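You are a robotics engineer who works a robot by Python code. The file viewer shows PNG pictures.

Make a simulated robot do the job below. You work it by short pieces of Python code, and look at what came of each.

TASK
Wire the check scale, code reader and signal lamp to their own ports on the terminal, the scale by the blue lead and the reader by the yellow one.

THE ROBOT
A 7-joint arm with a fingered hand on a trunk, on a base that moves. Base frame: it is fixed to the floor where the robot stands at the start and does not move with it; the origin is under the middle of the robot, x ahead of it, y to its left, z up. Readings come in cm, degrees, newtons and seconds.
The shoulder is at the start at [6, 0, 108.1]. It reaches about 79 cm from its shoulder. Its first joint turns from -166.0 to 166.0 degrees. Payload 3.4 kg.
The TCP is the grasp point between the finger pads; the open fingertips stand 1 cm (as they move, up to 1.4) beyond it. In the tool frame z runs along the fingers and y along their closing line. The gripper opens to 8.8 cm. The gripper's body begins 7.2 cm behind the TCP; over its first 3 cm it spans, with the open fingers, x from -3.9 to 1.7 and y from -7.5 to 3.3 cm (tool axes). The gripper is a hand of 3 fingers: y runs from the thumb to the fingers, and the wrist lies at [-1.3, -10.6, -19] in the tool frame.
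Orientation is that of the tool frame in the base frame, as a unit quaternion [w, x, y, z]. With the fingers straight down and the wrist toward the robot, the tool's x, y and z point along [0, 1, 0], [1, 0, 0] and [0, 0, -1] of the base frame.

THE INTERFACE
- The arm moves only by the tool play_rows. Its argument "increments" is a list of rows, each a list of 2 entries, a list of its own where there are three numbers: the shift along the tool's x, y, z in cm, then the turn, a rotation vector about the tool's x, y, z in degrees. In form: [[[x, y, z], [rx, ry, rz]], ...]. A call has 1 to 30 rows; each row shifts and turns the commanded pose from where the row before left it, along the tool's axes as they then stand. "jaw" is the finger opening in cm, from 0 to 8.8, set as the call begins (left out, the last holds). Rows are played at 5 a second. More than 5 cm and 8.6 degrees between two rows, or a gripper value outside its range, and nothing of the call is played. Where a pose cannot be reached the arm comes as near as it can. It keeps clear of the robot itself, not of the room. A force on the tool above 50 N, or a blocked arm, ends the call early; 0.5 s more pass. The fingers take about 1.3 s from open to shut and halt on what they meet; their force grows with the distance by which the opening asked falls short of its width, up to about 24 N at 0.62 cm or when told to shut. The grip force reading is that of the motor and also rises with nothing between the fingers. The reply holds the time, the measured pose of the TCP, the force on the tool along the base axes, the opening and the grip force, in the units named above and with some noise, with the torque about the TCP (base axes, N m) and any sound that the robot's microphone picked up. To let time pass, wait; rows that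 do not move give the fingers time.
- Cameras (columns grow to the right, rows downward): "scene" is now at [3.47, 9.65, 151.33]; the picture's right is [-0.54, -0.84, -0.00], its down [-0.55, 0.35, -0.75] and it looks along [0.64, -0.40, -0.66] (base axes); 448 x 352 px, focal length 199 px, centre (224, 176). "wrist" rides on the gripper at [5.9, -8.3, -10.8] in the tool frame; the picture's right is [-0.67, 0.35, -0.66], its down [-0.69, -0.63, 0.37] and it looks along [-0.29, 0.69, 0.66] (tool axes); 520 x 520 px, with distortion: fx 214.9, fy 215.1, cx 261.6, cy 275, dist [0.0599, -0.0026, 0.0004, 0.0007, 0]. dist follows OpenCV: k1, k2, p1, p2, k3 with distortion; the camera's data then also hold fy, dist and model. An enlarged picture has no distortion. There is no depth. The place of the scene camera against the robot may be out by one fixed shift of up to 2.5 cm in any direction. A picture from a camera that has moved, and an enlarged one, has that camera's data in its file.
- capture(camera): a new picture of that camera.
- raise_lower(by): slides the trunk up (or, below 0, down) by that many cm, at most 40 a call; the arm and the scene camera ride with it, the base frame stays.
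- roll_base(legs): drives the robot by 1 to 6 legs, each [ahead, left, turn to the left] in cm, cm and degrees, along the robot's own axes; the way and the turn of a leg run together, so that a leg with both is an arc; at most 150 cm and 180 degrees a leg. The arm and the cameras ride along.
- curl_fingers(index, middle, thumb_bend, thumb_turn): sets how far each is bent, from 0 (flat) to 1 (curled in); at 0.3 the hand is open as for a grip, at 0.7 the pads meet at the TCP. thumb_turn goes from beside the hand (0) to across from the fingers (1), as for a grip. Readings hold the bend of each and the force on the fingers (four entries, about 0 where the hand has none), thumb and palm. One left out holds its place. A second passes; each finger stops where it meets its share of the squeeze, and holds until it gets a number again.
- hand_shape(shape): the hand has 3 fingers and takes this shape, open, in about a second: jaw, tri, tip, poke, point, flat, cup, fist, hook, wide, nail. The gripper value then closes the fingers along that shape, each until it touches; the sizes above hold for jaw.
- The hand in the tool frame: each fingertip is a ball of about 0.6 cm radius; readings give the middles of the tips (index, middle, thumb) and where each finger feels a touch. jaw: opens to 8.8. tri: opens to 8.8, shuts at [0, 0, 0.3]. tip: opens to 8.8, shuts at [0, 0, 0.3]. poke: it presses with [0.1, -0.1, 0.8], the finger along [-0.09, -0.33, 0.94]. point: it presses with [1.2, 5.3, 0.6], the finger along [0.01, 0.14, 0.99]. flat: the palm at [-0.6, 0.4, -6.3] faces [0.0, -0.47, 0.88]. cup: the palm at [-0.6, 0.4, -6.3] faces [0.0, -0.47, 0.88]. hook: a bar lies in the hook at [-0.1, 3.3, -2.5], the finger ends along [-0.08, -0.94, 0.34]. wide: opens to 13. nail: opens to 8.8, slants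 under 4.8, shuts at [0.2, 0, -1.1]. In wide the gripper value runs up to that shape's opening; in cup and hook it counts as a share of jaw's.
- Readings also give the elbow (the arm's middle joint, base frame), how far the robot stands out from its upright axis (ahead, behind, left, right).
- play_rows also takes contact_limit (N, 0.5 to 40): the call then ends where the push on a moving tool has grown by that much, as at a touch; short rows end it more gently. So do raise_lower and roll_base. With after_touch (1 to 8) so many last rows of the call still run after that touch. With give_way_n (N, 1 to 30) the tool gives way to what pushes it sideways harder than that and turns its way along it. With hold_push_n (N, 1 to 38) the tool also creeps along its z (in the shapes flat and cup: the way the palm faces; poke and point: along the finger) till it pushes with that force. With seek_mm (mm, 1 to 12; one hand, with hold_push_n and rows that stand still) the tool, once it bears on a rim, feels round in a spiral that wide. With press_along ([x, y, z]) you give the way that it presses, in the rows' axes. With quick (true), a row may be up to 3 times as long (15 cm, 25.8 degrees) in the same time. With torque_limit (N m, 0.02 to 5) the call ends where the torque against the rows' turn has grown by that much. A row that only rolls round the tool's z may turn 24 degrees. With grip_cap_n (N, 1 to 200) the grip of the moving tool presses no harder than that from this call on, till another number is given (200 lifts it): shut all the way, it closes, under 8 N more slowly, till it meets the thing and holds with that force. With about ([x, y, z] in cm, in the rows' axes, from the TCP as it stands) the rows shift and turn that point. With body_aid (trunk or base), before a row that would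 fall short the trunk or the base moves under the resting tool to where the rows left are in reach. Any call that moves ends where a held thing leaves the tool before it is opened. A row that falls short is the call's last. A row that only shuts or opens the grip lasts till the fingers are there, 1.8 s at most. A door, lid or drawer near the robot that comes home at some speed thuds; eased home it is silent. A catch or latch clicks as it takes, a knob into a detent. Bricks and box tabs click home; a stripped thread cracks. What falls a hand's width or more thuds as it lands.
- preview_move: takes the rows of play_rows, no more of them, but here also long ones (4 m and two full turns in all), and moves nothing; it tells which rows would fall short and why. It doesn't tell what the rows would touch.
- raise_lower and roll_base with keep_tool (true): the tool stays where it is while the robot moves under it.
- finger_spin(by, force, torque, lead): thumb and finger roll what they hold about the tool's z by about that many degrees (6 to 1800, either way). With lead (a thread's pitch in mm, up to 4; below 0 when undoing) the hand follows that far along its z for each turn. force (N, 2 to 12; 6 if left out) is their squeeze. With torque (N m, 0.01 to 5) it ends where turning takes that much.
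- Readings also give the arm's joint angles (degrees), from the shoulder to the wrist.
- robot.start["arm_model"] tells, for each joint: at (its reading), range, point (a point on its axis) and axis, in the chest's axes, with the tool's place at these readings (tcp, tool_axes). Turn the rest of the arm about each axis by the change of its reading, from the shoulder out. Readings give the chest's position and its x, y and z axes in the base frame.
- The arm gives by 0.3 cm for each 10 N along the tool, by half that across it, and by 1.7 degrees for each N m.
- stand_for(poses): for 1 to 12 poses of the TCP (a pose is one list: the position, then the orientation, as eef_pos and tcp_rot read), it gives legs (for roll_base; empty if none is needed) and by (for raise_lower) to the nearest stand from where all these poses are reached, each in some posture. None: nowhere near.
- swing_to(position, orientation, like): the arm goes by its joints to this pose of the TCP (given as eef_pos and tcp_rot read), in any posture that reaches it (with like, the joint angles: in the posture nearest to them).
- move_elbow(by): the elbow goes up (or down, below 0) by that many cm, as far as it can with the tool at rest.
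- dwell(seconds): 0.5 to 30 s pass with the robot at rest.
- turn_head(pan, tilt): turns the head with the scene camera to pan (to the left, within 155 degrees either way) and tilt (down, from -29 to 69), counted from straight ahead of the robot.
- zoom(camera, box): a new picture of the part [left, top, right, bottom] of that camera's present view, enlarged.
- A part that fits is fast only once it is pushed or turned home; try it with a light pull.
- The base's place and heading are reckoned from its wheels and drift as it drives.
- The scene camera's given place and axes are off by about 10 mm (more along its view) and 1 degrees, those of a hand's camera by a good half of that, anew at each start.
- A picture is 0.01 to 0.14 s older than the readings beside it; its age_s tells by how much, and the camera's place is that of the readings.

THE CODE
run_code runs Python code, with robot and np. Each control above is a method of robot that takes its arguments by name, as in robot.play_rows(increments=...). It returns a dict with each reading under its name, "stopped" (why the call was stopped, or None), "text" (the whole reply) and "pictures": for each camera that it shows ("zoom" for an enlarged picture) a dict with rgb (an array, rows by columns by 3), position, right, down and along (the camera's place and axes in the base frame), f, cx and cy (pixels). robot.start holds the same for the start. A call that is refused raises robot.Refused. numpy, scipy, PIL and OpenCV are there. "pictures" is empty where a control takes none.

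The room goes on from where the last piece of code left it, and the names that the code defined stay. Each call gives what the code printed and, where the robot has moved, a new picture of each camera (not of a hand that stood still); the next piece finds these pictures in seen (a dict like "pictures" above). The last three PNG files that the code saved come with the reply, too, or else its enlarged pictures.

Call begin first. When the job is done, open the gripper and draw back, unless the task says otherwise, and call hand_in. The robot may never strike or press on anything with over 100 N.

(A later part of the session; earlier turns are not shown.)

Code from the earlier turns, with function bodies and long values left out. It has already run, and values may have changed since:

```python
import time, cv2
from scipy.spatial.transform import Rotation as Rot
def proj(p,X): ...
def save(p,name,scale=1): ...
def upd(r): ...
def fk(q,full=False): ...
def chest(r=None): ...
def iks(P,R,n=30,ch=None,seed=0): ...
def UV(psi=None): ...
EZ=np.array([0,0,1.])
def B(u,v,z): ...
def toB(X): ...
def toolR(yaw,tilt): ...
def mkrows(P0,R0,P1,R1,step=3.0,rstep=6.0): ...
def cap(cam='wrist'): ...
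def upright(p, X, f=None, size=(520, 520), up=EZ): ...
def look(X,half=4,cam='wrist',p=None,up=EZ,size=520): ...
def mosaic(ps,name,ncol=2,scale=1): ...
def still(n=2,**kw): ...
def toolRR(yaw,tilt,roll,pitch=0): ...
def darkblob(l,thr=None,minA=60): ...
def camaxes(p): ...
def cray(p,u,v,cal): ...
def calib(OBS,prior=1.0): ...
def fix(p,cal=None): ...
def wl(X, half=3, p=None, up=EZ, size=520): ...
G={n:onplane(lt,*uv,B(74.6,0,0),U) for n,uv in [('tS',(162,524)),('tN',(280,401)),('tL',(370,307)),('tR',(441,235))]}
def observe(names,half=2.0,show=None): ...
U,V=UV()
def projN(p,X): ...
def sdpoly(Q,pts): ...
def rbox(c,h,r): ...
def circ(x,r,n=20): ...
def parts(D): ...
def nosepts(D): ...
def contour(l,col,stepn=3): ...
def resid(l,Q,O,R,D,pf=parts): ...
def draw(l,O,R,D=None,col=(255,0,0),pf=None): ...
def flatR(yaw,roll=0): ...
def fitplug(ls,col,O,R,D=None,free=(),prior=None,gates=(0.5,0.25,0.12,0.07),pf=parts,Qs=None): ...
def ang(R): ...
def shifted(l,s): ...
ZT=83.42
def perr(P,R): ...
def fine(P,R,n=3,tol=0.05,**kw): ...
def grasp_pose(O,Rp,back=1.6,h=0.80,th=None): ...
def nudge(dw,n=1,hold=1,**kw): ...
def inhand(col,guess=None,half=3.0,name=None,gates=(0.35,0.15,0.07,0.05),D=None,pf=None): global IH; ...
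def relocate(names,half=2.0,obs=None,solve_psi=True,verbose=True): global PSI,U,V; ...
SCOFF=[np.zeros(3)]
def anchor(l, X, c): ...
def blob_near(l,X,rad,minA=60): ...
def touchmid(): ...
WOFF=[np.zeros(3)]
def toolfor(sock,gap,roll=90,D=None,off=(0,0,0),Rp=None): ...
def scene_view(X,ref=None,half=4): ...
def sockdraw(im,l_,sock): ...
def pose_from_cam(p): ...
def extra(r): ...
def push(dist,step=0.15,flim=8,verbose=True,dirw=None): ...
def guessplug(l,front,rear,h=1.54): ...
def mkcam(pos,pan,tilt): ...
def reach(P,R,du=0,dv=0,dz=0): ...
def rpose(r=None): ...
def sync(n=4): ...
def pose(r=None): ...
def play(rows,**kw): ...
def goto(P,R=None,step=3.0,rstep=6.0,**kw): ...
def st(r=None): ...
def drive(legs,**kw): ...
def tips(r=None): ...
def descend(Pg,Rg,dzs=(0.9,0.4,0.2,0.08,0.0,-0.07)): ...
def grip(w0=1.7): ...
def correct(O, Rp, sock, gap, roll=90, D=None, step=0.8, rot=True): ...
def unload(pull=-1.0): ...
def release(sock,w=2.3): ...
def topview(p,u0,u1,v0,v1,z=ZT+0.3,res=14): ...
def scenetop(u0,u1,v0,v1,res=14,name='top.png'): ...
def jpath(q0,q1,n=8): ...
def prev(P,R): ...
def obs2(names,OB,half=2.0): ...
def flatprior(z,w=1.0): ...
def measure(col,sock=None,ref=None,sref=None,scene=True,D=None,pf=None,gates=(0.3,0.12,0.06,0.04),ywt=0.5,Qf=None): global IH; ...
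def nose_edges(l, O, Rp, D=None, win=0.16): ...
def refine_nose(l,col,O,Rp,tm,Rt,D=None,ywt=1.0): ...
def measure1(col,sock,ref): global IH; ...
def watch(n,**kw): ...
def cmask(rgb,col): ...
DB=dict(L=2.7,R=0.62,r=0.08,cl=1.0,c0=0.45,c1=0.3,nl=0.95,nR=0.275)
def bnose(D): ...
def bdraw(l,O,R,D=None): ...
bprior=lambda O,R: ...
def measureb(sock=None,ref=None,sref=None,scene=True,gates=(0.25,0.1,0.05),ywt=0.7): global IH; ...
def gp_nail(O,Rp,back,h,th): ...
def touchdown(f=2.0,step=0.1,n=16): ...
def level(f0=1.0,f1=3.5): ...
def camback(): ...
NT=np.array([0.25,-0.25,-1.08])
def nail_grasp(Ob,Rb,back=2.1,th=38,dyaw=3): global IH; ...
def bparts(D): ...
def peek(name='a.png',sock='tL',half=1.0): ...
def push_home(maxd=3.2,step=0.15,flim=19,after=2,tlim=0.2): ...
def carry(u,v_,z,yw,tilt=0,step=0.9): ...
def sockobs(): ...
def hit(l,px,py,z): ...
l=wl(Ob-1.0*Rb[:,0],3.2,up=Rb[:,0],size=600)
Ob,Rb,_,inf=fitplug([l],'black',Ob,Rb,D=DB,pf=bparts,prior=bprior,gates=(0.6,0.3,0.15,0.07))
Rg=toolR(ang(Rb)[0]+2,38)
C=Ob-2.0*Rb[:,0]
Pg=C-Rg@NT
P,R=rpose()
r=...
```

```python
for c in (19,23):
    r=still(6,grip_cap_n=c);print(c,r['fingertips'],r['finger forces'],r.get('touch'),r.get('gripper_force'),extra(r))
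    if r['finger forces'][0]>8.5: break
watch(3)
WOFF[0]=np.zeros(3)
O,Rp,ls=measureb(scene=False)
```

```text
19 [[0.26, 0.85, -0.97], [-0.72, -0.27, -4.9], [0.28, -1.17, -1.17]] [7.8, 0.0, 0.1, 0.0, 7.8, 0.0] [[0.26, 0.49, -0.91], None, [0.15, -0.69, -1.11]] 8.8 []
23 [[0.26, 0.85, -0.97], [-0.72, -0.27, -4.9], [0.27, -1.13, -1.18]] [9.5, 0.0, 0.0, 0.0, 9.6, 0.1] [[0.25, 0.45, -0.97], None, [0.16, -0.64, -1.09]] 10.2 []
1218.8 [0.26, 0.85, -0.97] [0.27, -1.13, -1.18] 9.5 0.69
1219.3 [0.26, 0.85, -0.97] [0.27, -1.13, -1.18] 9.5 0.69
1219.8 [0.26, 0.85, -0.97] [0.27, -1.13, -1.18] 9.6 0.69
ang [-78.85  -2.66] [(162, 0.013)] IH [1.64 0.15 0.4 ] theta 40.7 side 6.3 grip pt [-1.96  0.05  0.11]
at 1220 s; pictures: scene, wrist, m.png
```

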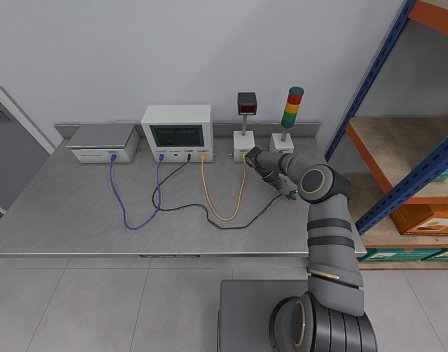

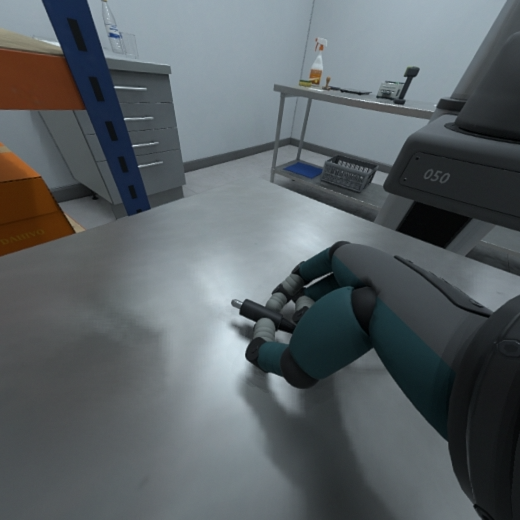

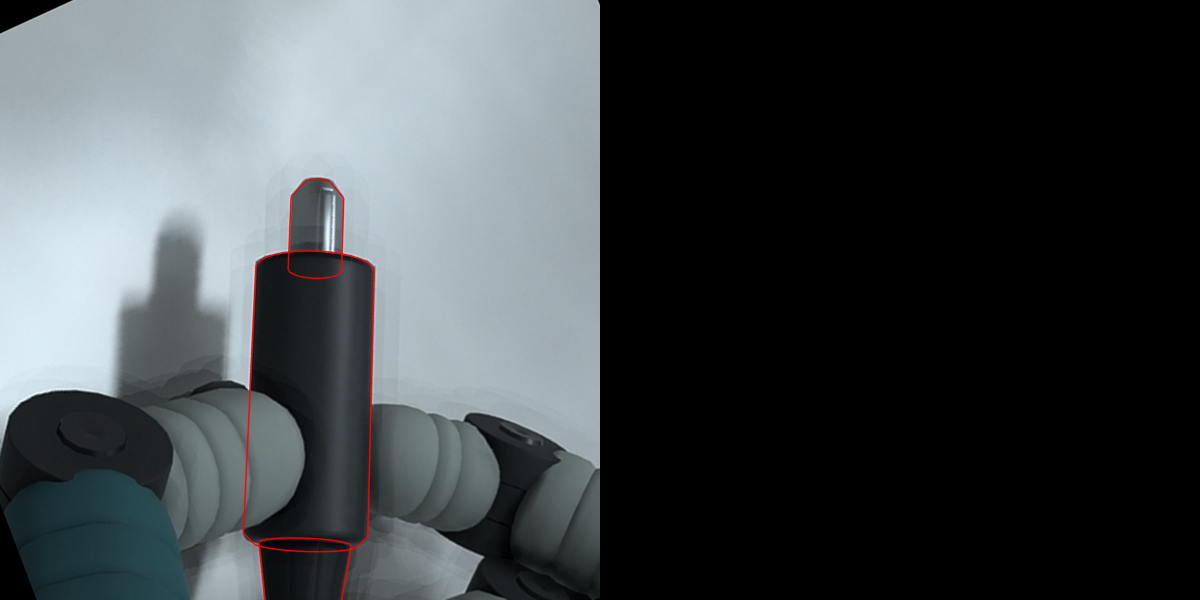

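```python
ok=carry(57,-100,88,-68,38)
ok=carry(61,-100,88.5,-30,38)
ok=carry(63,-99.3,88.5,5,38)
Rw=Rot.from_rotvec(np.radians(45)*U).as_matrix()@pose()[1]
prev(B(65,-99.3,88.5),Rw)
r=goto(B(65,-99.3,88.5),Rw,step=1,rstep=3);r=still(2);st();print(r['finger forces'],r['mean force'])
O,Rp,ls=measureb('lamp',ref='lamp',sref='lamp',scene=True)
```

```text
(57, -100, 88) [0.24, 0.09, -0.27] [0.26, 0.85, -0.97] [0.27, -1.13, -1.18] 9.1 [16.7, 64.9, 40.4, 73.1, 111.6, -103.2, 25.8]
(61, -100, 88.5) [0.11, -0.2, -0.37] [0.26, 0.79, -1.12] [0.27, -1.23, -1.21] 8.8 [23.6, 53.4, 41.8, 96.6, 91.0, -82.3, 10.8]
(63, -99.3, 88.5) [0.11, 0.04, -0.26] [0.26, 0.79, -1.12] [0.27, -1.23, -1.21] 8.6 [34.7, 43.8, 41.4, 114.1, 66.6, -56.1, 2.4]
['every row is in reach']
t 1232.9 B [ 64.88 -99.44  88.45] F [0.1, -0.7, -0.6] w 0.68 q [61.3, 53.2, 55.7, 105.0, 105.1, -23.0, -32.0] elb [  25.89 -109.28  121.96] stop None []
[8.0, 0.0, 0.1, 0.1, 8.0, 0.0] [0.07, 0.2, -0.13]
 wrist anchor [0.07 0.04 0.06]
 scene anchor [-0.06  0.01 -0.06]
 tip-socket [-7.34 -0.57  0.61] ang [-0.15 -1.71] [(212, 0.017), (67, 0.024)] IH [1.6  0.08 0.44] theta 39.1 side 6.3 grip pt [-1.98 -0.11  0.25]
at 1233 s; pictures: scene, wrist, m.png
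```

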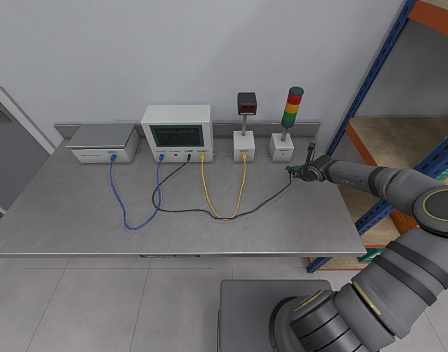

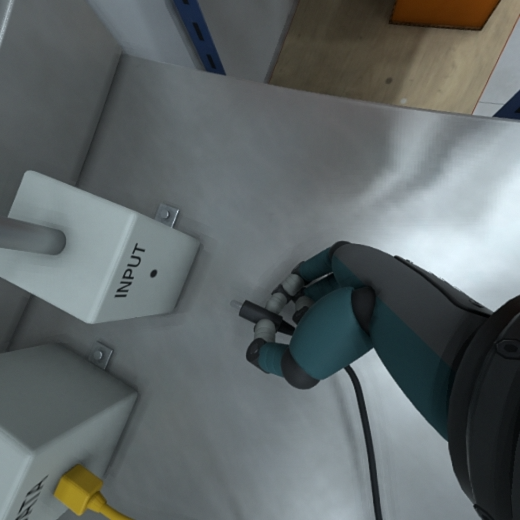

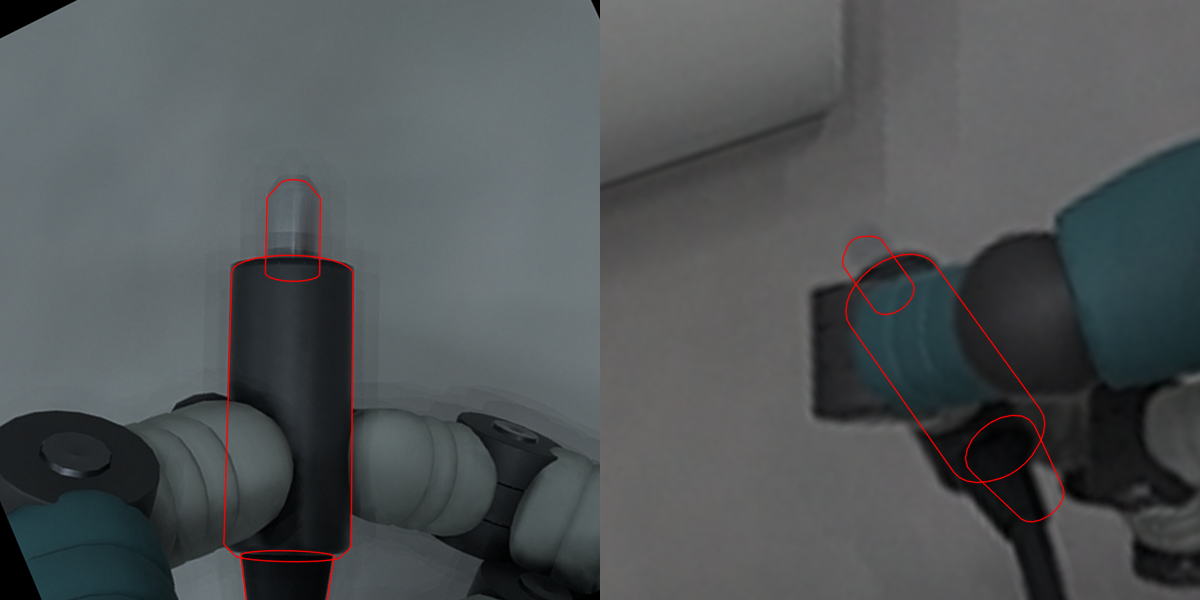

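```python
P,R=pose();dR=Rot.from_rotvec(np.radians(35)*U).as_matrix()
Oc=O-WOFF[0]
Pn=Oc+dR@(P-Oc)+B(4.3,0.55,-0.5)
prev(Pn,dR@R)
r=goto(Pn,dR@R,step=0.7,rstep=3);r=still(2);st();print(r['finger forces'],r['mean force'],tips()[:,2]-ZT)
O,Rp,ls=measureb('lamp',ref='lamp',sref='lamp',scene=True)
```

```text
['every row is in reach']
t 1237.0 B [ 69.32 -98.41  88.36] F [-0.9, -0.5, -0.7] w 0.52 q [68.1, 90.1, 76.8, 81.0, 130.5, -39.5, -67.1] elb [  25.24 -113.96  106.97] stop None []
[8.1, 0.0, 0.1, 0.0, 7.9, 0.0] [0.08, 0.25, -0.36] [4.46 5.51 6.22]
 wrist anchor [ 0.14 -0.    0.1 ]
 scene anchor [ 0.01 -0.01  0.01]
 tip-socket [-2.85 -0.08  0.03] ang [ 0.02 -1.29] [(162, 0.024), (82, 0.023)] IH [1.66 0.1  0.39] theta 38.2 side 6.3 grip pt [-1.94 -0.05  0.03]
at 1237 s; pictures: scene, wrist, m.png
```

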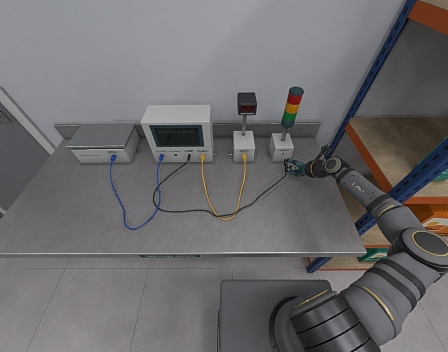

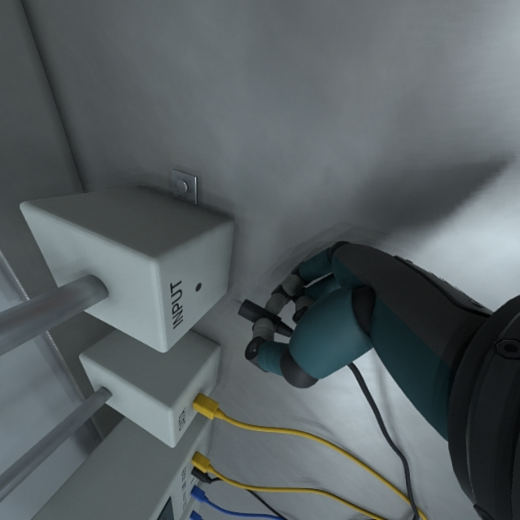

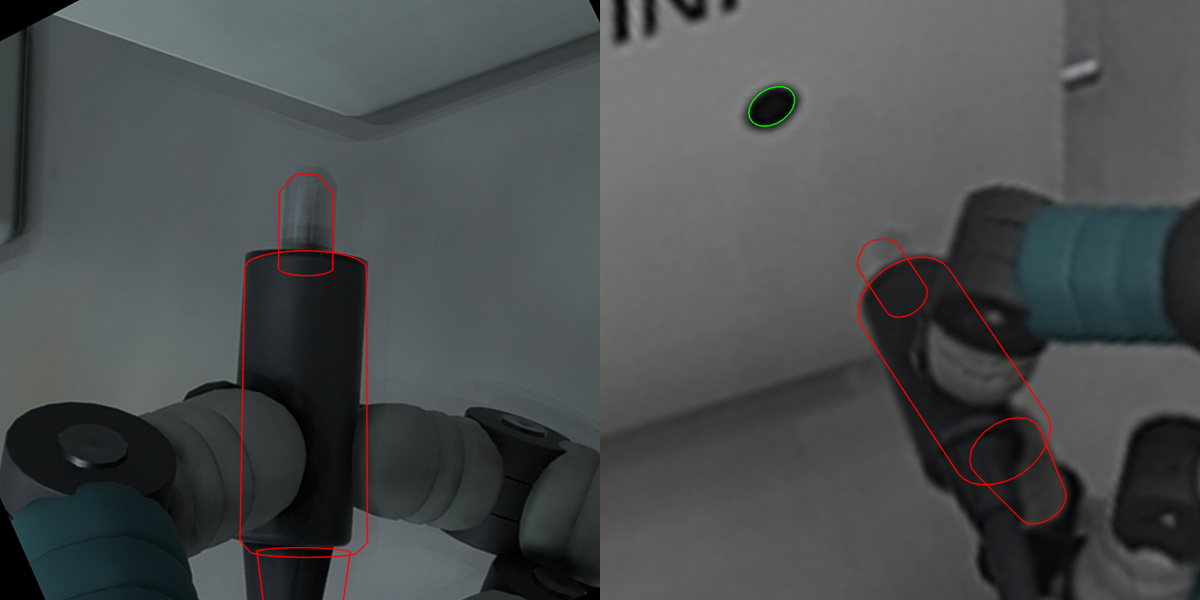

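```python
print(DB)
ims=[]
for l in ls:
    Q=contour(l,'black');im=np.clip(l['rgb'].astype(float)*2.0,0,255).astype(np.uint8)
    for q in Q: cv2.circle(im,(int(q[0]),int(q[1])),1,(0,255,0),-1)
    ims.append(im)
mosaic(ims,'a.png')
```

```text
{'L': 2.82, 'R': 0.61, 'r': 0.08, 'cl': 1.0, 'c0': 0.45, 'c1': 0.3, 'nl': 0.95, 'nR': 0.275}
at 1237 s; pictures: a.png
```

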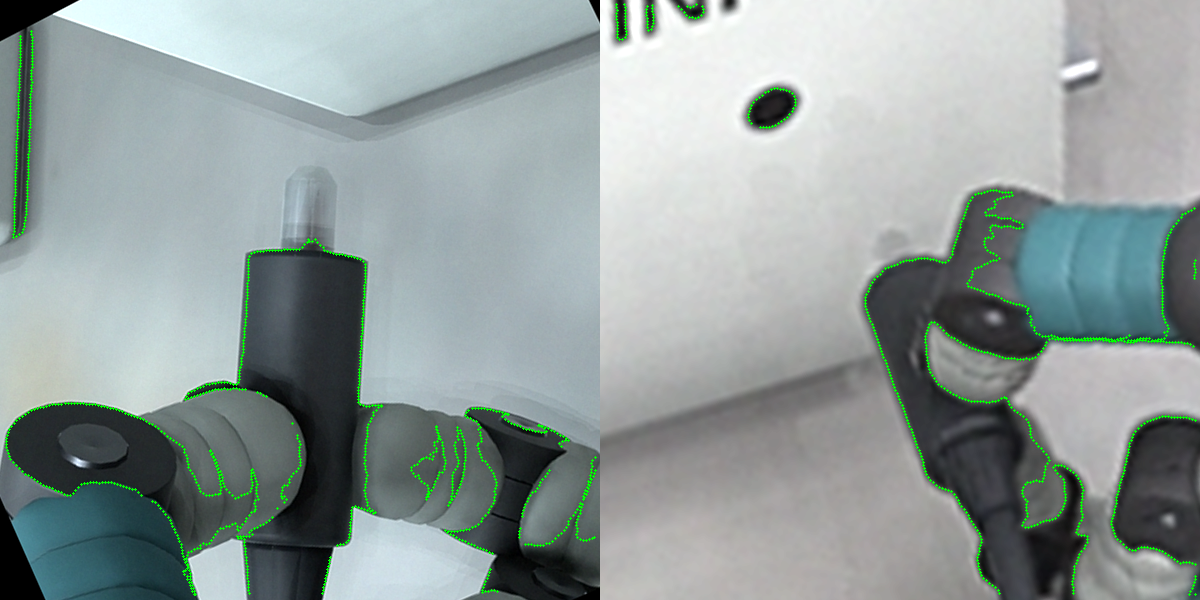

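```python
Q0=contour(ls[0],'black',1);Q1=contour(ls[1],'black',1)
x,y=Q0.T;m0=((y<380)&(y>240)&(x>235)&(x<380)&~((x>285)&(x<340)&(y<256)))|((y>512)&(x>320)&(x<356))|((y>548)&(x>240)&(x<258))
x,y=Q1.T;m1=((y>250)&(y<485)&(x<(300+ (y-260)*0.1))&(x>255))|((y>250)&(y<268)&(x>255)&(x<335))|((y>400)&(y<488)&(x>295)&(x<340))
m1&=~((x>312)&(y>300)&(y<395))
Qs=[Q0[m0],Q1[m1]]
O2,R2,_,inf=fitplug(ls,'black',O,flatR(-8),D=DB,pf=bparts,gates=(1.0,0.5,0.2,0.08),Qs=Qs)
d=R2[:,0];lf_=np.cross(EZ,d);lf_/=np.linalg.norm(lf_);R2=np.column_stack([d,lf_,np.cross(d,lf_)])
print(inf,ang(R2),'tip-socket',toB(O2+0.95*d-G['lamp']))
P,R=rpose();P=P+WOFF[0];R=pose()[1]
ih=(R.T@(O2-P),R.T@R2);print(ih[0],'theta',np.degrees(np.arctan2(ih[1][2,0],ih[1][0,0])),'side',np.degrees(np.arcsin(ih[1][1,0])),'grip',R2.T@(P+R@touchmid()-O2))
ims=[bdraw(l_,O2,R2) for l_ in ls]
for im,Q in zip(ims,Qs):
    for q in Q[::4]: cv2.circle(im,(int(q[0]),int(q[1])),1,(0,255,0),-1)
mosaic(ims,'m.png')
```

```text
[(431, 0.016), (271, 0.029)] [-8.97  1.92 -0.  ] tip-socket [-2.81 -0.35  0.15]
[1.68 0.13 0.09] theta 28.80390702488968 side 4.598863742601087 grip [-1.77 -0.08  0.14]
at 1237 s; pictures: m.png
```

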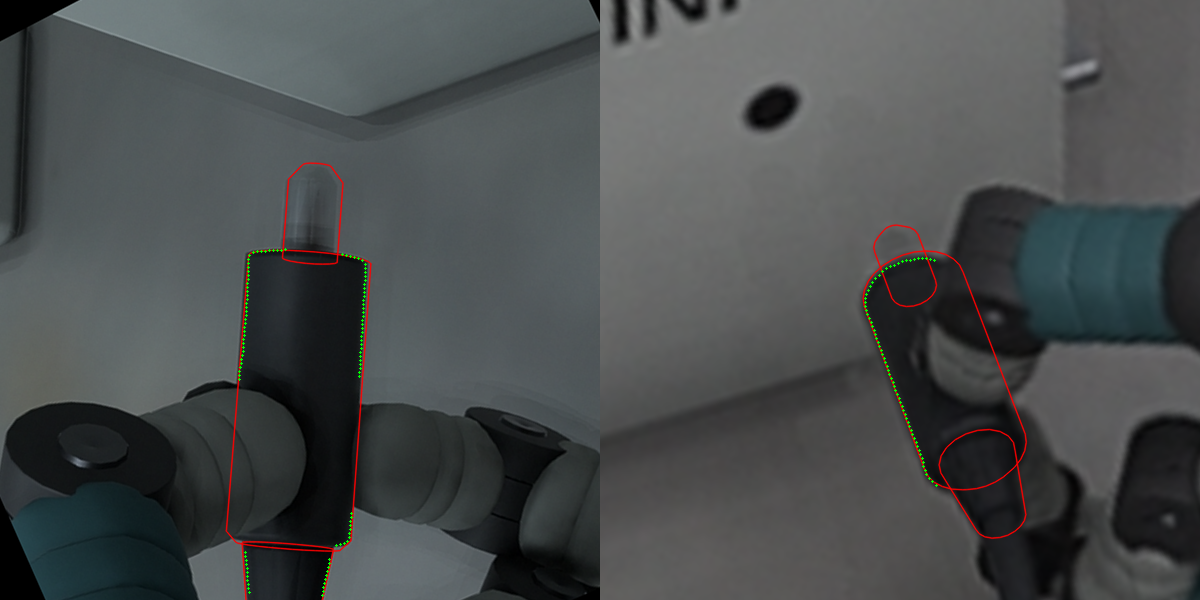

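```python
IH=ih
correct(O2,R2,'lamp',1.3,roll=0,D=DB,step=0.5);st()
def measure2(gates=(0.25,0.12,0.06)):
    global IH
    p=cap();P,R=pose_from_cam(p);R=pose()[1];e=WOFF[0];O=P+R@IH[0];Rp=R@IH[1]
    l=wl(O-0.3*Rp[:,0],3.0,up=Rp[:,0],size=600,p=p)
    k=wl(G['lamp']-e,1.2,p=p);c=darkblob(k)
    if c is not None and np.hypot(*(c-260))<70: _,e=anchor(k,G['lamp'],c);WOFF[0]=e;print(' wrist anchor',toB(e))
    l['position']=l['position']+e;P=P+e;O=O+e
    s=scene_view(O,'lamp',half=3.0);ls=[l,s]
    Qs=[]
    for l_ in ls:
        Q=contour(l_,'black',2)
        # keep edge points whose outside is light (not a finger)
        g=cv2.GaussianBlur(l_['rgb'].astype(float).mean(2),(0,0),1.5);mx=cv2.dilate(g,np.ones((15,15)))
        Qs.append(Q[mx[Q[:,1].astype(int),Q[:,0].astype(int)]>0.62*np.percentile(g,70)])
    tm=P+R@touchmid()
    O,Rp,_,inf=fitplug(ls,'black',O,Rp,D=DB,gates=gates,pf=bparts,Qs=Qs)
    d=Rp[:,0];lf=np.cross(EZ,d);lf/=np.linalg.norm(lf);Rp=np.column_stack([d,lf,np.cross(d,lf)])
    ims=[bdraw(l_,O,Rp) for l_ in ls];IH=(R.T@(O-P),R.T@Rp)
    for im,l_ in zip(ims,ls): sockdraw(im,l_,'lamp')
    print(' tip-socket',toB(O+DB['nl']*Rp[:,0]-G['lamp']),'ang',ang(Rp)[:2],inf,'IH',IH[0],'theta',round(np.degrees(np.arctan2(IH[1][2,0],IH[1][0,0])),1),'side',round(np.degrees(np.arcsin(IH[1][1,0])),1),'grip pt',Rp.T@(tm-O))
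    mosaic([np.clip(i.astype(float)*1.6,0,255).astype(np.uint8) for i in ims],'m.png');return O,Rp,ls
O,Rp,ls=measure2()
```

```text
t 1239.1 B [ 70.6  -98.73  88.3 ] F [0.1, -0.7, -0.6] w 0.54 q [59.3, 94.1, 81.4, 63.7, 134.2, -54.6, -79.2] elb [  28.65 -111.85  105.55] stop None []
 wrist anchor [-0.01 -0.09 -0.1 ]
 scene anchor [ 0.  0. -0.]
 tip-socket [-1.25 -0.05  0.06] ang [-1.05  1.62] [(265, 0.028), (202, 0.026)] IH [ 1.85 -0.1   0.11] theta 27.5 side 3.2 grip pt [-1.9  -0.09  0.02]
at 1239 s; pictures: scene, wrist, m.png
```

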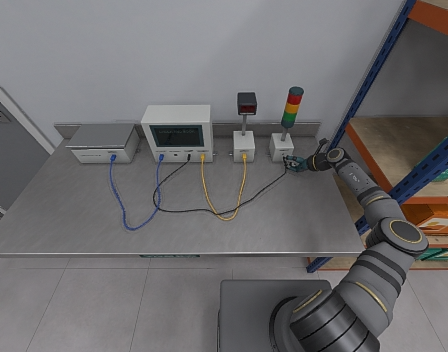

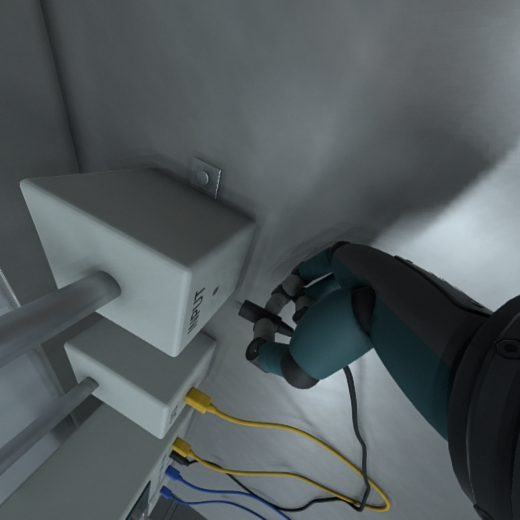

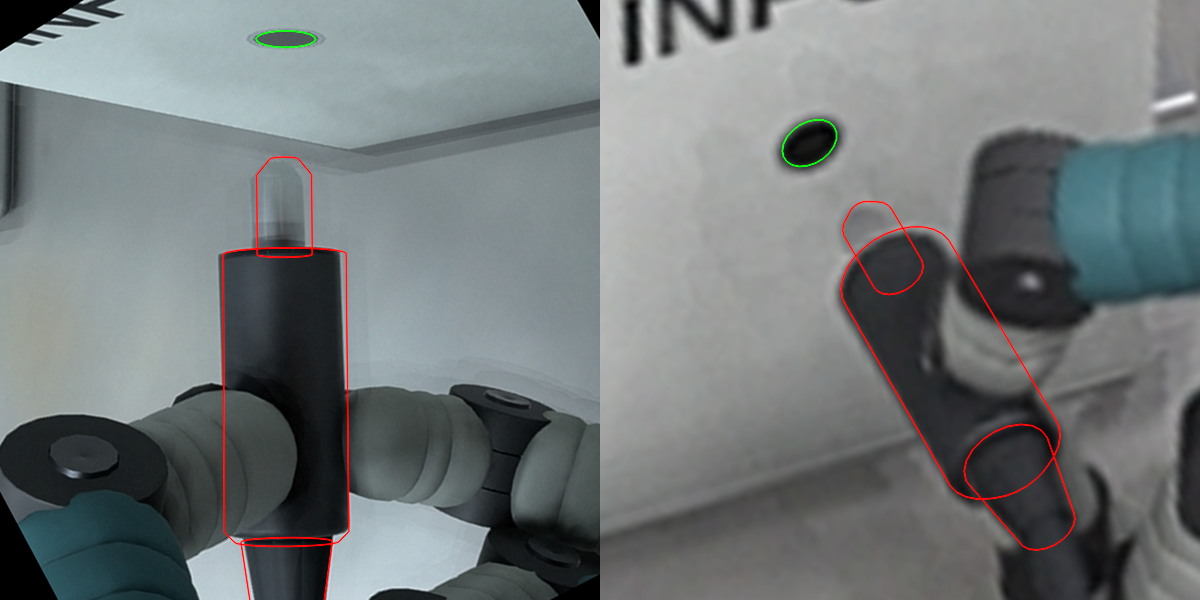

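```python
r=nudge(B(1.0,-0.03,-0.1),4,hold=3);print(r['mean force'],r['finger forces'])
def peek2():
    a=peek(None,'lamp',1.0)
    s=look(G['lamp']-0.4*U-SCOFF[0],1.6,cam='scene',size=600);b=s['rgb'].astype(float);g=np.percentile(b,85);b=np.clip((b-0.3*g)*230/(0.7*g),0,255).astype(np.uint8)
    s['position']=s['position']+SCOFF[0]
    c0=proj(s,G['lamp']);c1=proj(s,G['lamp']-3*U);cv2.line(b,tuple(int(x) for x in c0),tuple(int(x) for x in c1),(0,255,0),1)
    mosaic([a,b],'a.png')
peek2()
```

```text
[0.07, 0.32, -0.35] [8.4, 0.0, 0.0, 0.1, 8.3, 0.1]
camera to face 3.56
at 1241 s; pictures: scene, wrist, a.png
```

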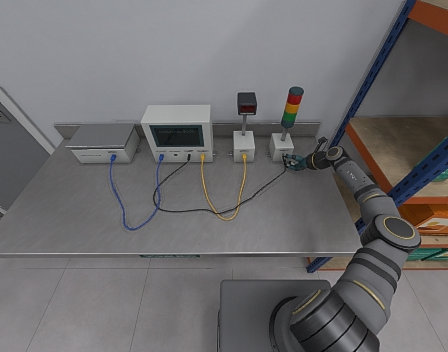

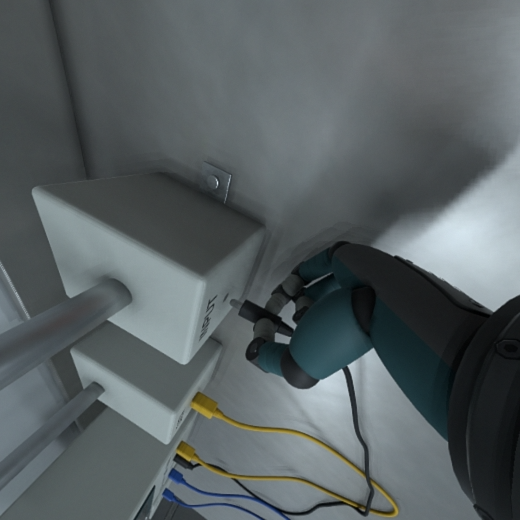

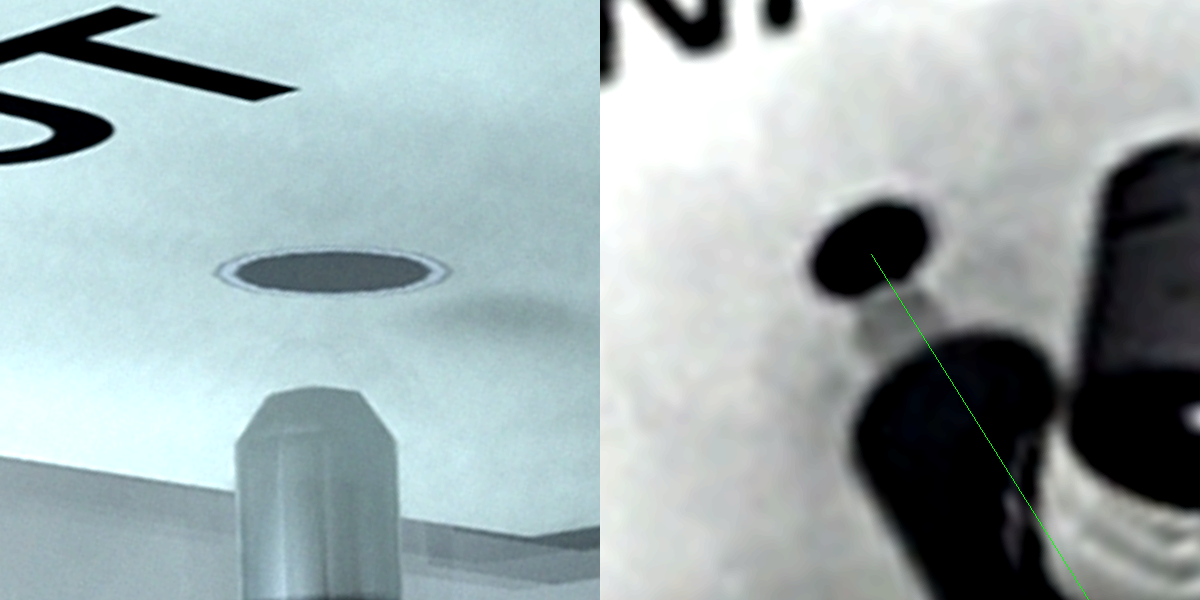

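```python
r=nudge(B(0.1,-0.05,-0.02),1,hold=2)
r=push(0.9,0.15,flim=4.5)
peek2()
```

```text
0.15 [ 71.93 -98.61  88.2 ] [ 0.01  0.64 -0.28] [0.01, 0.03, -0.04] 8.3 8.3 0.54 58.2 []
0.3 [ 72.08 -98.61  88.2 ] [ 0.23 -0.15  0.08] [0.0, -0.01, -0.02] 8.4 8.4 0.54 57.4 []
0.45 [ 72.23 -98.61  88.2 ] [-0.8  -0.19 -0.2 ] [0.0, -0.02, -0.02] 8.6 8.3 0.54 56.9 []
0.6 [ 72.38 -98.61  88.2 ] [-2.47 -0.27 -1.15] [0.01, 0.06, -0.02] 16.3 13.3 0.49 56.0 []
0.75 [ 72.53 -98.61  88.2 ] [-2.32  0.49 -0.11] [0.01, -0.05, 0.01] 15.9 15.8 0.53 55.5 []
0.9 [ 72.68 -98.61  88.2 ] [-4.13  0.2  -0.51] [0.03, 0.0, -0.03] 18.9 18.5 0.51 55.1 []
camera to face 2.53
at 1248 s; pictures: scene, wrist, a.png
```

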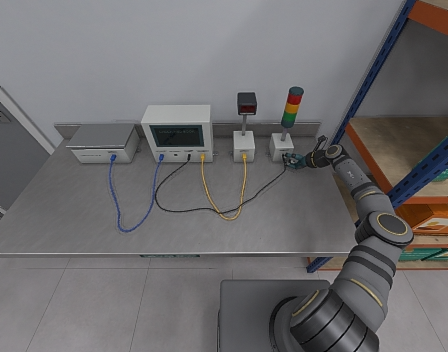

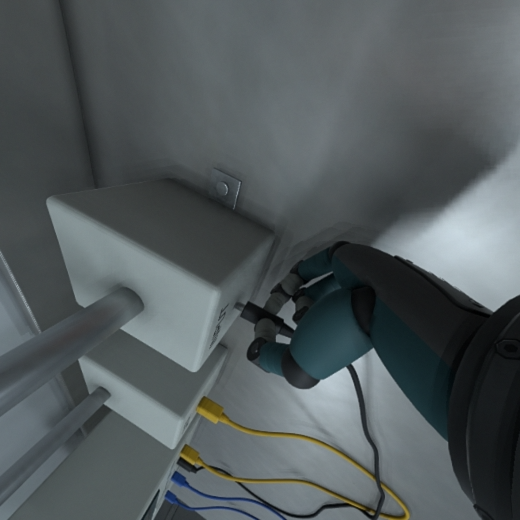

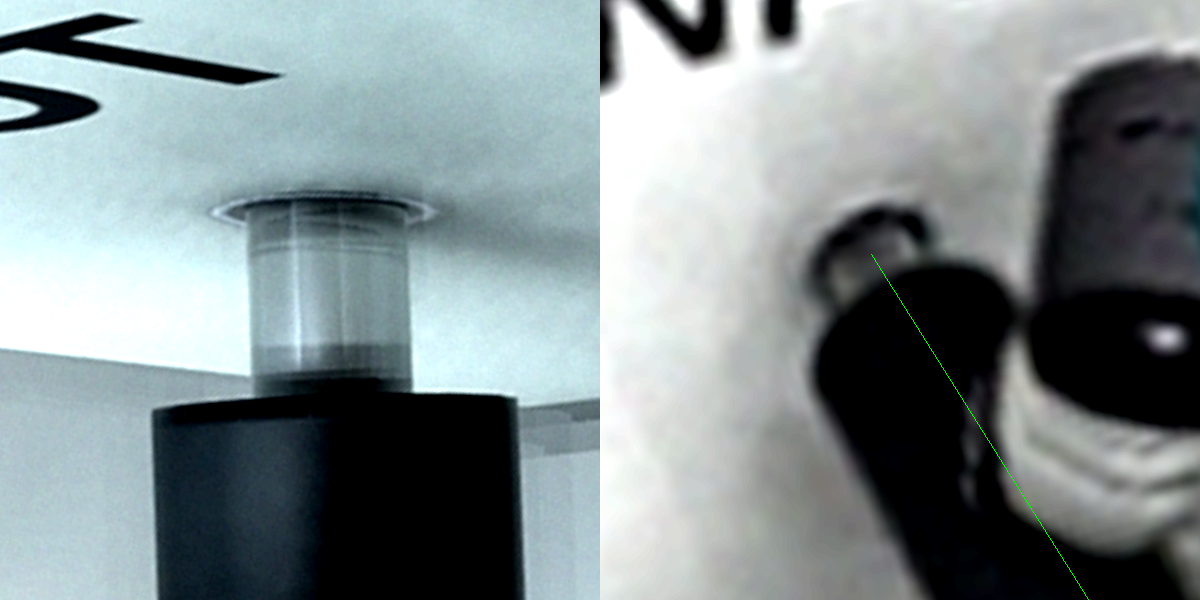

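```python
r=still(2,grip_cap_n=16);print(r['finger forces'])
ok=push_home(maxd=2.2,step=0.15,flim=16,after=1);print('snap',ok)
peek2()
```

```text
[15.2, 0.0, 0.0, 0.0, 16.0, 0.0]
0.15 [ 72.45 -98.66  88.02] [-7.09 -0.65 -4.02] [0.05, 0.07, -0.07] 15.4 12.9 [0.51, 0.84, -1.11] [0.26, -1.08, -1.21] []
0.3 [ 72.84 -98.53  88.15] [-5.79 -0.53 -1.25] [-0.01, -0.05, 0.01] 13.3 14.7 [0.23, 0.68, -1.06] [0.42, -1.19, -1.15] []
0.45 [ 73.02 -98.85  88.16] [-0.81 -3.71  3.27] [-0.01, 0.04, -0.01] 2.4 5.7 [0.37, 0.16, -1.15] [0.27, -0.95, -1.2] []
0.6 [ 73.14 -98.88  88.23] [-2.5  -4.37  3.7 ] [-0.01, -0.01, -0.03] 0.1 6.8 [0.37, 0.16, -1.15] [0.18, -0.78, -1.21] []
0.75 [ 73.28 -98.86  88.31] [-3.99 -4.3   4.35] [-0.03, 0.02, 0.0] 2.5 7.0 [0.37, 0.16, -1.15] [0.18, -0.89, -1.13] []
0.9 [ 73.43 -98.87  88.31] [-4.46 -4.67  3.49] [-0.01, 0.02, 0.0] 3.0 6.9 [0.37, 0.16, -1.15] [0.18, -0.89, -1.13] []
1.05 [ 73.52 -98.85  88.3 ] [-4.26 -5.09  4.17] [-0.02, 0.02, 0.01] 2.4 7.8 [0.39, 0.07, -1.18] [0.18, -0.89, -1.13] []
1.2 [ 73.72 -98.87  88.23] [-4.92 -5.93  5.54] [-0.04, -0.04, 0.0] 2.6 8.7 [0.39, 0.07, -1.18] [0.05, -0.92, -1.16] []
1.35 [ 73.8  -99.06  88.36] [-5.34 -5.36  5.88] [-0.02, 0.04, 0.01] 2.3 8.6 [0.39, 0.07, -1.18] [0.05, -0.92, -1.16] []
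1.5 [ 73.8  -98.91  88.34] [-6.34 -5.84  5.7 ] [-0.02, 0.02, 0.0] 3.3 9.1 [0.39, 0.07, -1.18] [0.05, -0.92, -1.16] []
1.65 [ 74.12 -98.89  88.39] [-6.23 -6.71  5.55] [-0.02, 0.01, -0.01] 3.8 8.9 [0.39, 0.07, -1.18] [0.05, -0.92, -1.16] []
1.8 [ 74.3  -98.93  88.47] [-5.87 -6.57  5.56] [0.0, -0.01, -0.02] 4.1 8.6 [0.43, 0.01, -1.35] [0.05, -0.92, -1.16] []
1.95 [ 74.27 -99.06  88.47] [-7.93 -6.71  6.91] [0.01, 0.01, -0.02] 3.8 10.6 [0.38, 0.15, -1.22] [0.08, -0.89, -1.34] []
STOPPED stopped in row 2: the held thing left the tool; the commanded pose is now the measured one
Traceback (most recent call last):
  File "code158", line 3, in <module>
    ok=push_home(maxd=2.2,step=0.15,flim=16,after=1);print('snap',ok)
  File "code100", line 8, in push_home
    F=toB(np.array(r['mean force']));ex=extra(r)
                   ~^^^^^^^^^^^^^^
KeyError: 'mean force'
at 1262 s; pictures: scene, wrist
```

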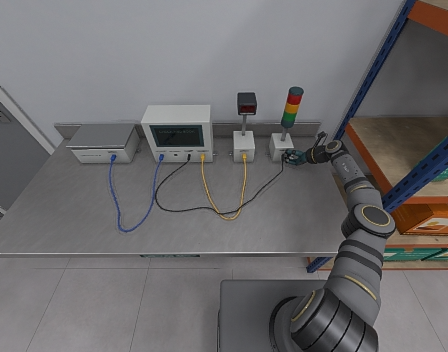

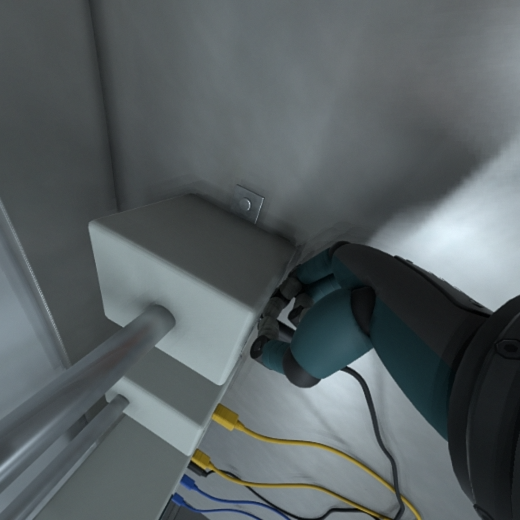

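```python
r=still(2);print(r['mean force'],r['finger forces'],r['fingertips'],r.get('touch'),toB(rpose()[0]));print(tips())
s=look(G['lamp']-1.5*U-SCOFF[0],3.0,cam='scene',size=600);b=np.clip(s['rgb'].astype(float)*1.8,0,255).astype(np.uint8)
l=wl(G['lamp']-1.8*U,3.0,up=U,size=600);a=np.clip(l['rgb'].astype(float)*1.8,0,255).astype(np.uint8)
mosaic([a,b],'a.png')
```

```text
[-6.7, -0.85, 2.78] [5.1, 0.0, 0.0, 0.0, 5.5, 0.0] [[0.45, 0.23, -1.19], [-0.72, -0.34, -4.28], [0.14, -0.88, -1.27]] [[0.65, 0.25, -0.98], None, [-0.1, -0.41, -0.69]] [ 74.36 -99.1   88.44]
[[  74.2  -100.38   88.4 ]
 [  71.65 -102.44   89.1 ]
 [  73.8  -100.13   89.45]]
at 1262 s; pictures: scene, wrist, a.png
```

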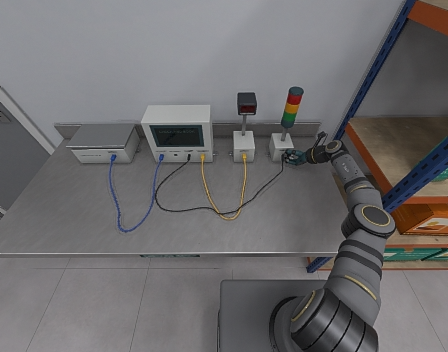

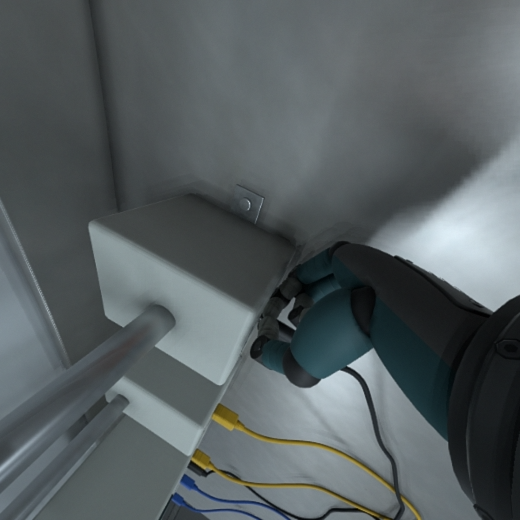

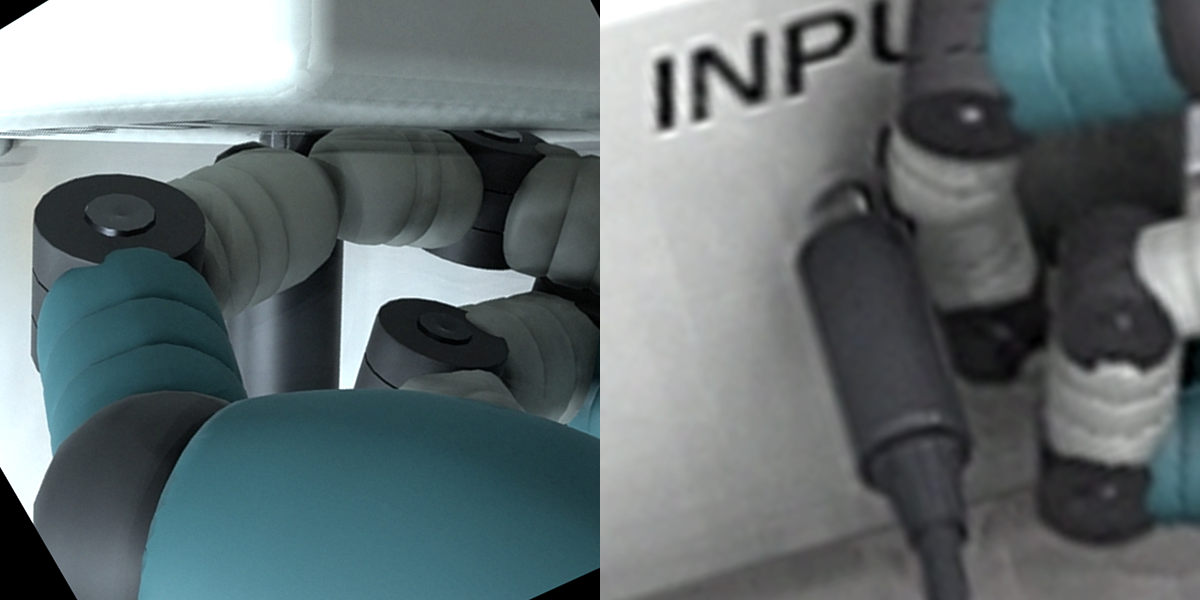

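```python
r=nudge(B(-0.5,-0.3,0.05),3,hold=2);print(r['mean force'],r['finger forces'])
r=nudge(B(-1.3,-0.6,0.0),4,hold=2);print(r['mean force'],r['finger forces'])
r=still(6,jaw=2.6,grip_cap_n=8);print(r['mean force'],r['finger forces'],r['width']);print(tips())
s=scene_view(G['lamp']-1.5*U,None,half=3.0);b=np.clip(s['rgb'].astype(float)*1.8,0,255).astype(np.uint8)
l=wl(G['lamp']-1.8*U,3.0,up=U,size=600);a=np.clip(l['rgb'].astype(float)*1.8,0,255).astype(np.uint8)
mosaic([a,b],'a.png')
```

```text
[0.69, -0.68, 0.73] [2.3, 0.0, 0.0, 0.1, 0.1, 0.0]
[-0.17, 0.11, -0.39] [0.0, 0.1, 0.1, 0.1, 0.0, 0.1]
[0.25, 0.04, 0.11] [0.0, 0.0, 0.1, 0.0, 0.1, 0.1] 2.59
[[  72.3  -101.11   86.54]
 [  70.07 -102.86   88.8 ]
 [  72.1  -100.47   90.24]]
at 1267 s; pictures: scene, wrist, a.png
```

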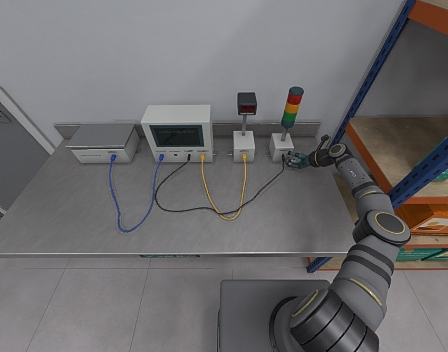

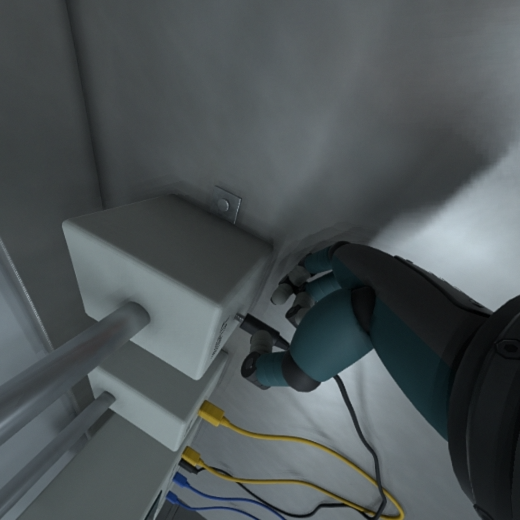

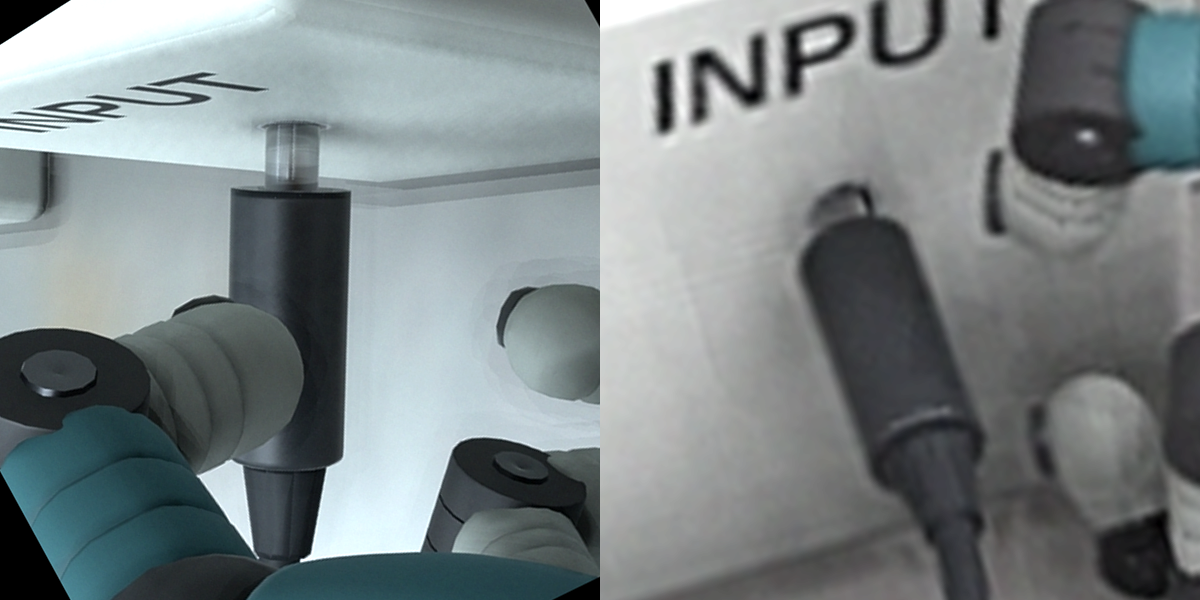

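```python
p=cap();e=WOFF[0]
l=wl(G['lamp']-1.8*U,3.0,up=U,size=600,p=p)
# socket centre seen at about (293,125)
print(proj(dict(l,position=l['position']+e),G['lamp']),proj(s,G['lamp']))
Q0=contour(l,'black',1);Q1=contour(s,'black',1)
x,y=Q0.T;m0=((y<295)&(y>184)&(x>222)&(x<360)&~((x>262)&(x<322)&(y<196)))|((y>290)&(y<550)&(x>305)&(x<356))|((y>470)&(y<540)&(x>240)&(x<258))
x,y=Q1.T;m1=(y>222)&(y<520)&(x>195)&(x<395)&~((y<240)&(x<285))
Qs=[Q0[m0],Q1[m1]]
_,e=anchor(l,G['lamp'],np.array([293.,125.]));print('wrist anchor',toB(e));l2=dict(l,position=l['position']+e);WOFF[0]=e
ls=[l2,s]
R0=flatR(-7);O0=G['lamp']-0.65*R0[:,0]
O2,R2,_,inf=fitplug(ls,'black',O0,R0,D=DB,pf=bparts,gates=(0.8,0.4,0.2,0.08),Qs=Qs)
d=R2[:,0];lf_=np.cross(EZ,d);lf_/=np.linalg.norm(lf_);R2=np.column_stack([d,lf_,np.cross(d,lf_)])
print(inf,ang(R2),'tip-socket',toB(O2+0.95*d-G['lamp']),'O',toB(O2-G['lamp']))
ims=[np.clip(bdraw(l_,O2,R2).astype(float)*1.7,0,255).astype(np.uint8) for l_ in ls]
for im,Q in zip(ims,Qs):
    for q in Q[::5]: cv2.circle(im,(int(q[0]),int(q[1])),1,(0,255,0),-1)
mosaic(ims,'m.png')
```

```text
[286.74 119.55] [242.05 208.44]
wrist anchor [ 0.04 -0.05 -0.05]
[(553, 0.027), (522, 0.043)] [-7.47  3.91 -0.  ] tip-socket [ 0.29  0.05 -0.06] O [-0.65  0.18 -0.12]
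at 1267 s; pictures: m.png
```

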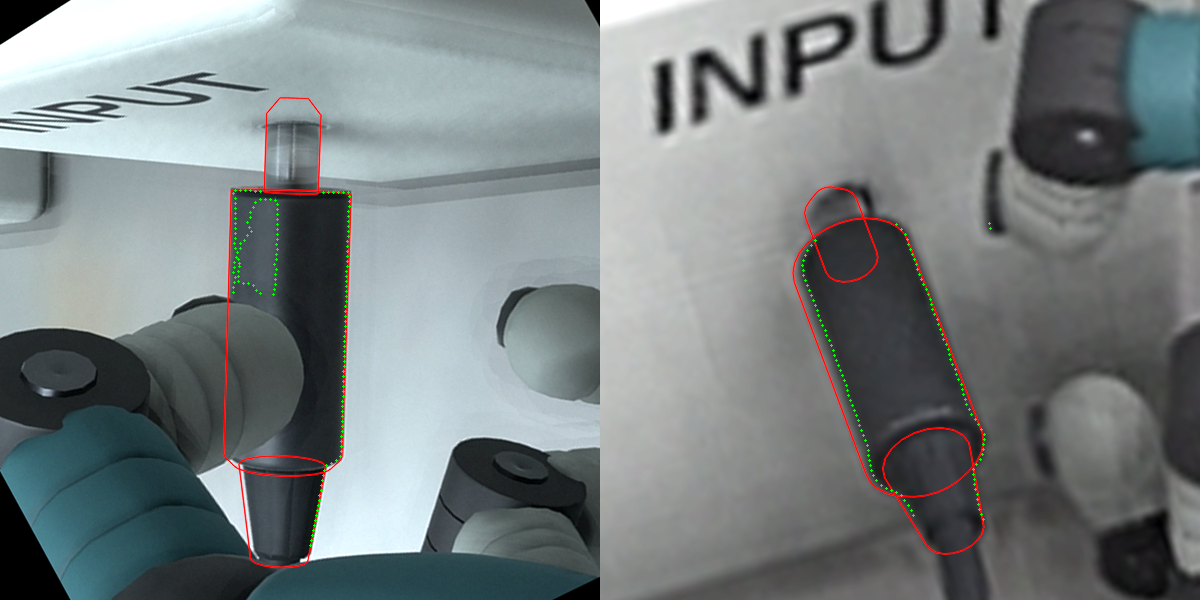

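```python
O2=O2+B(0,-0.04,0)
P,R=pose()
r=goto(P+B(-1.0,-3,0.5),R,step=0.8)
Rn=toolRR(0,25,80);print('tool z',toB(Rn[:,2]),'y',toB(Rn[:,1]))
r=goto(B(68.5,-105,93),Rn,step=1.2,rstep=3);st()
r=upd(robot.hand_shape(shape='jaw'));r=still(8,jaw=1.2,grip_cap_n=8);print(r['fingertips'],r['width'])
r=still(5,jaw=3.2);print(r['fingertips'],r['width'])
l=wl(pose()[0],5,up=U,size=600);s=scene_view(G['lamp']-1.5*U,None,half=3.0);mosaic([l,s],'a.png')
```

```text
tool z [ 0.42  0.89 -0.16] y [-0.   -0.17 -0.98]
t 1270.1 B [  68.57 -104.93   92.78] F [0.5, 0.0, -0.5] w 2.59 q [59.1, 89.4, 84.8, 51.5, 136.6, -72.5, -83.1] elb [  28.81 -111.66  107.99] stop None []
[[0.54, 1.19, 0.49], [-0.93, 1.19, 0.33], [-0.02, -1.32, 0.35]] 1.11
[[0.5, 2.16, 0.39], [-1.02, 2.16, 0.36], [0.04, -2.16, 0.32]] 3.01
at 1276 s; pictures: scene, wrist, a.png
```

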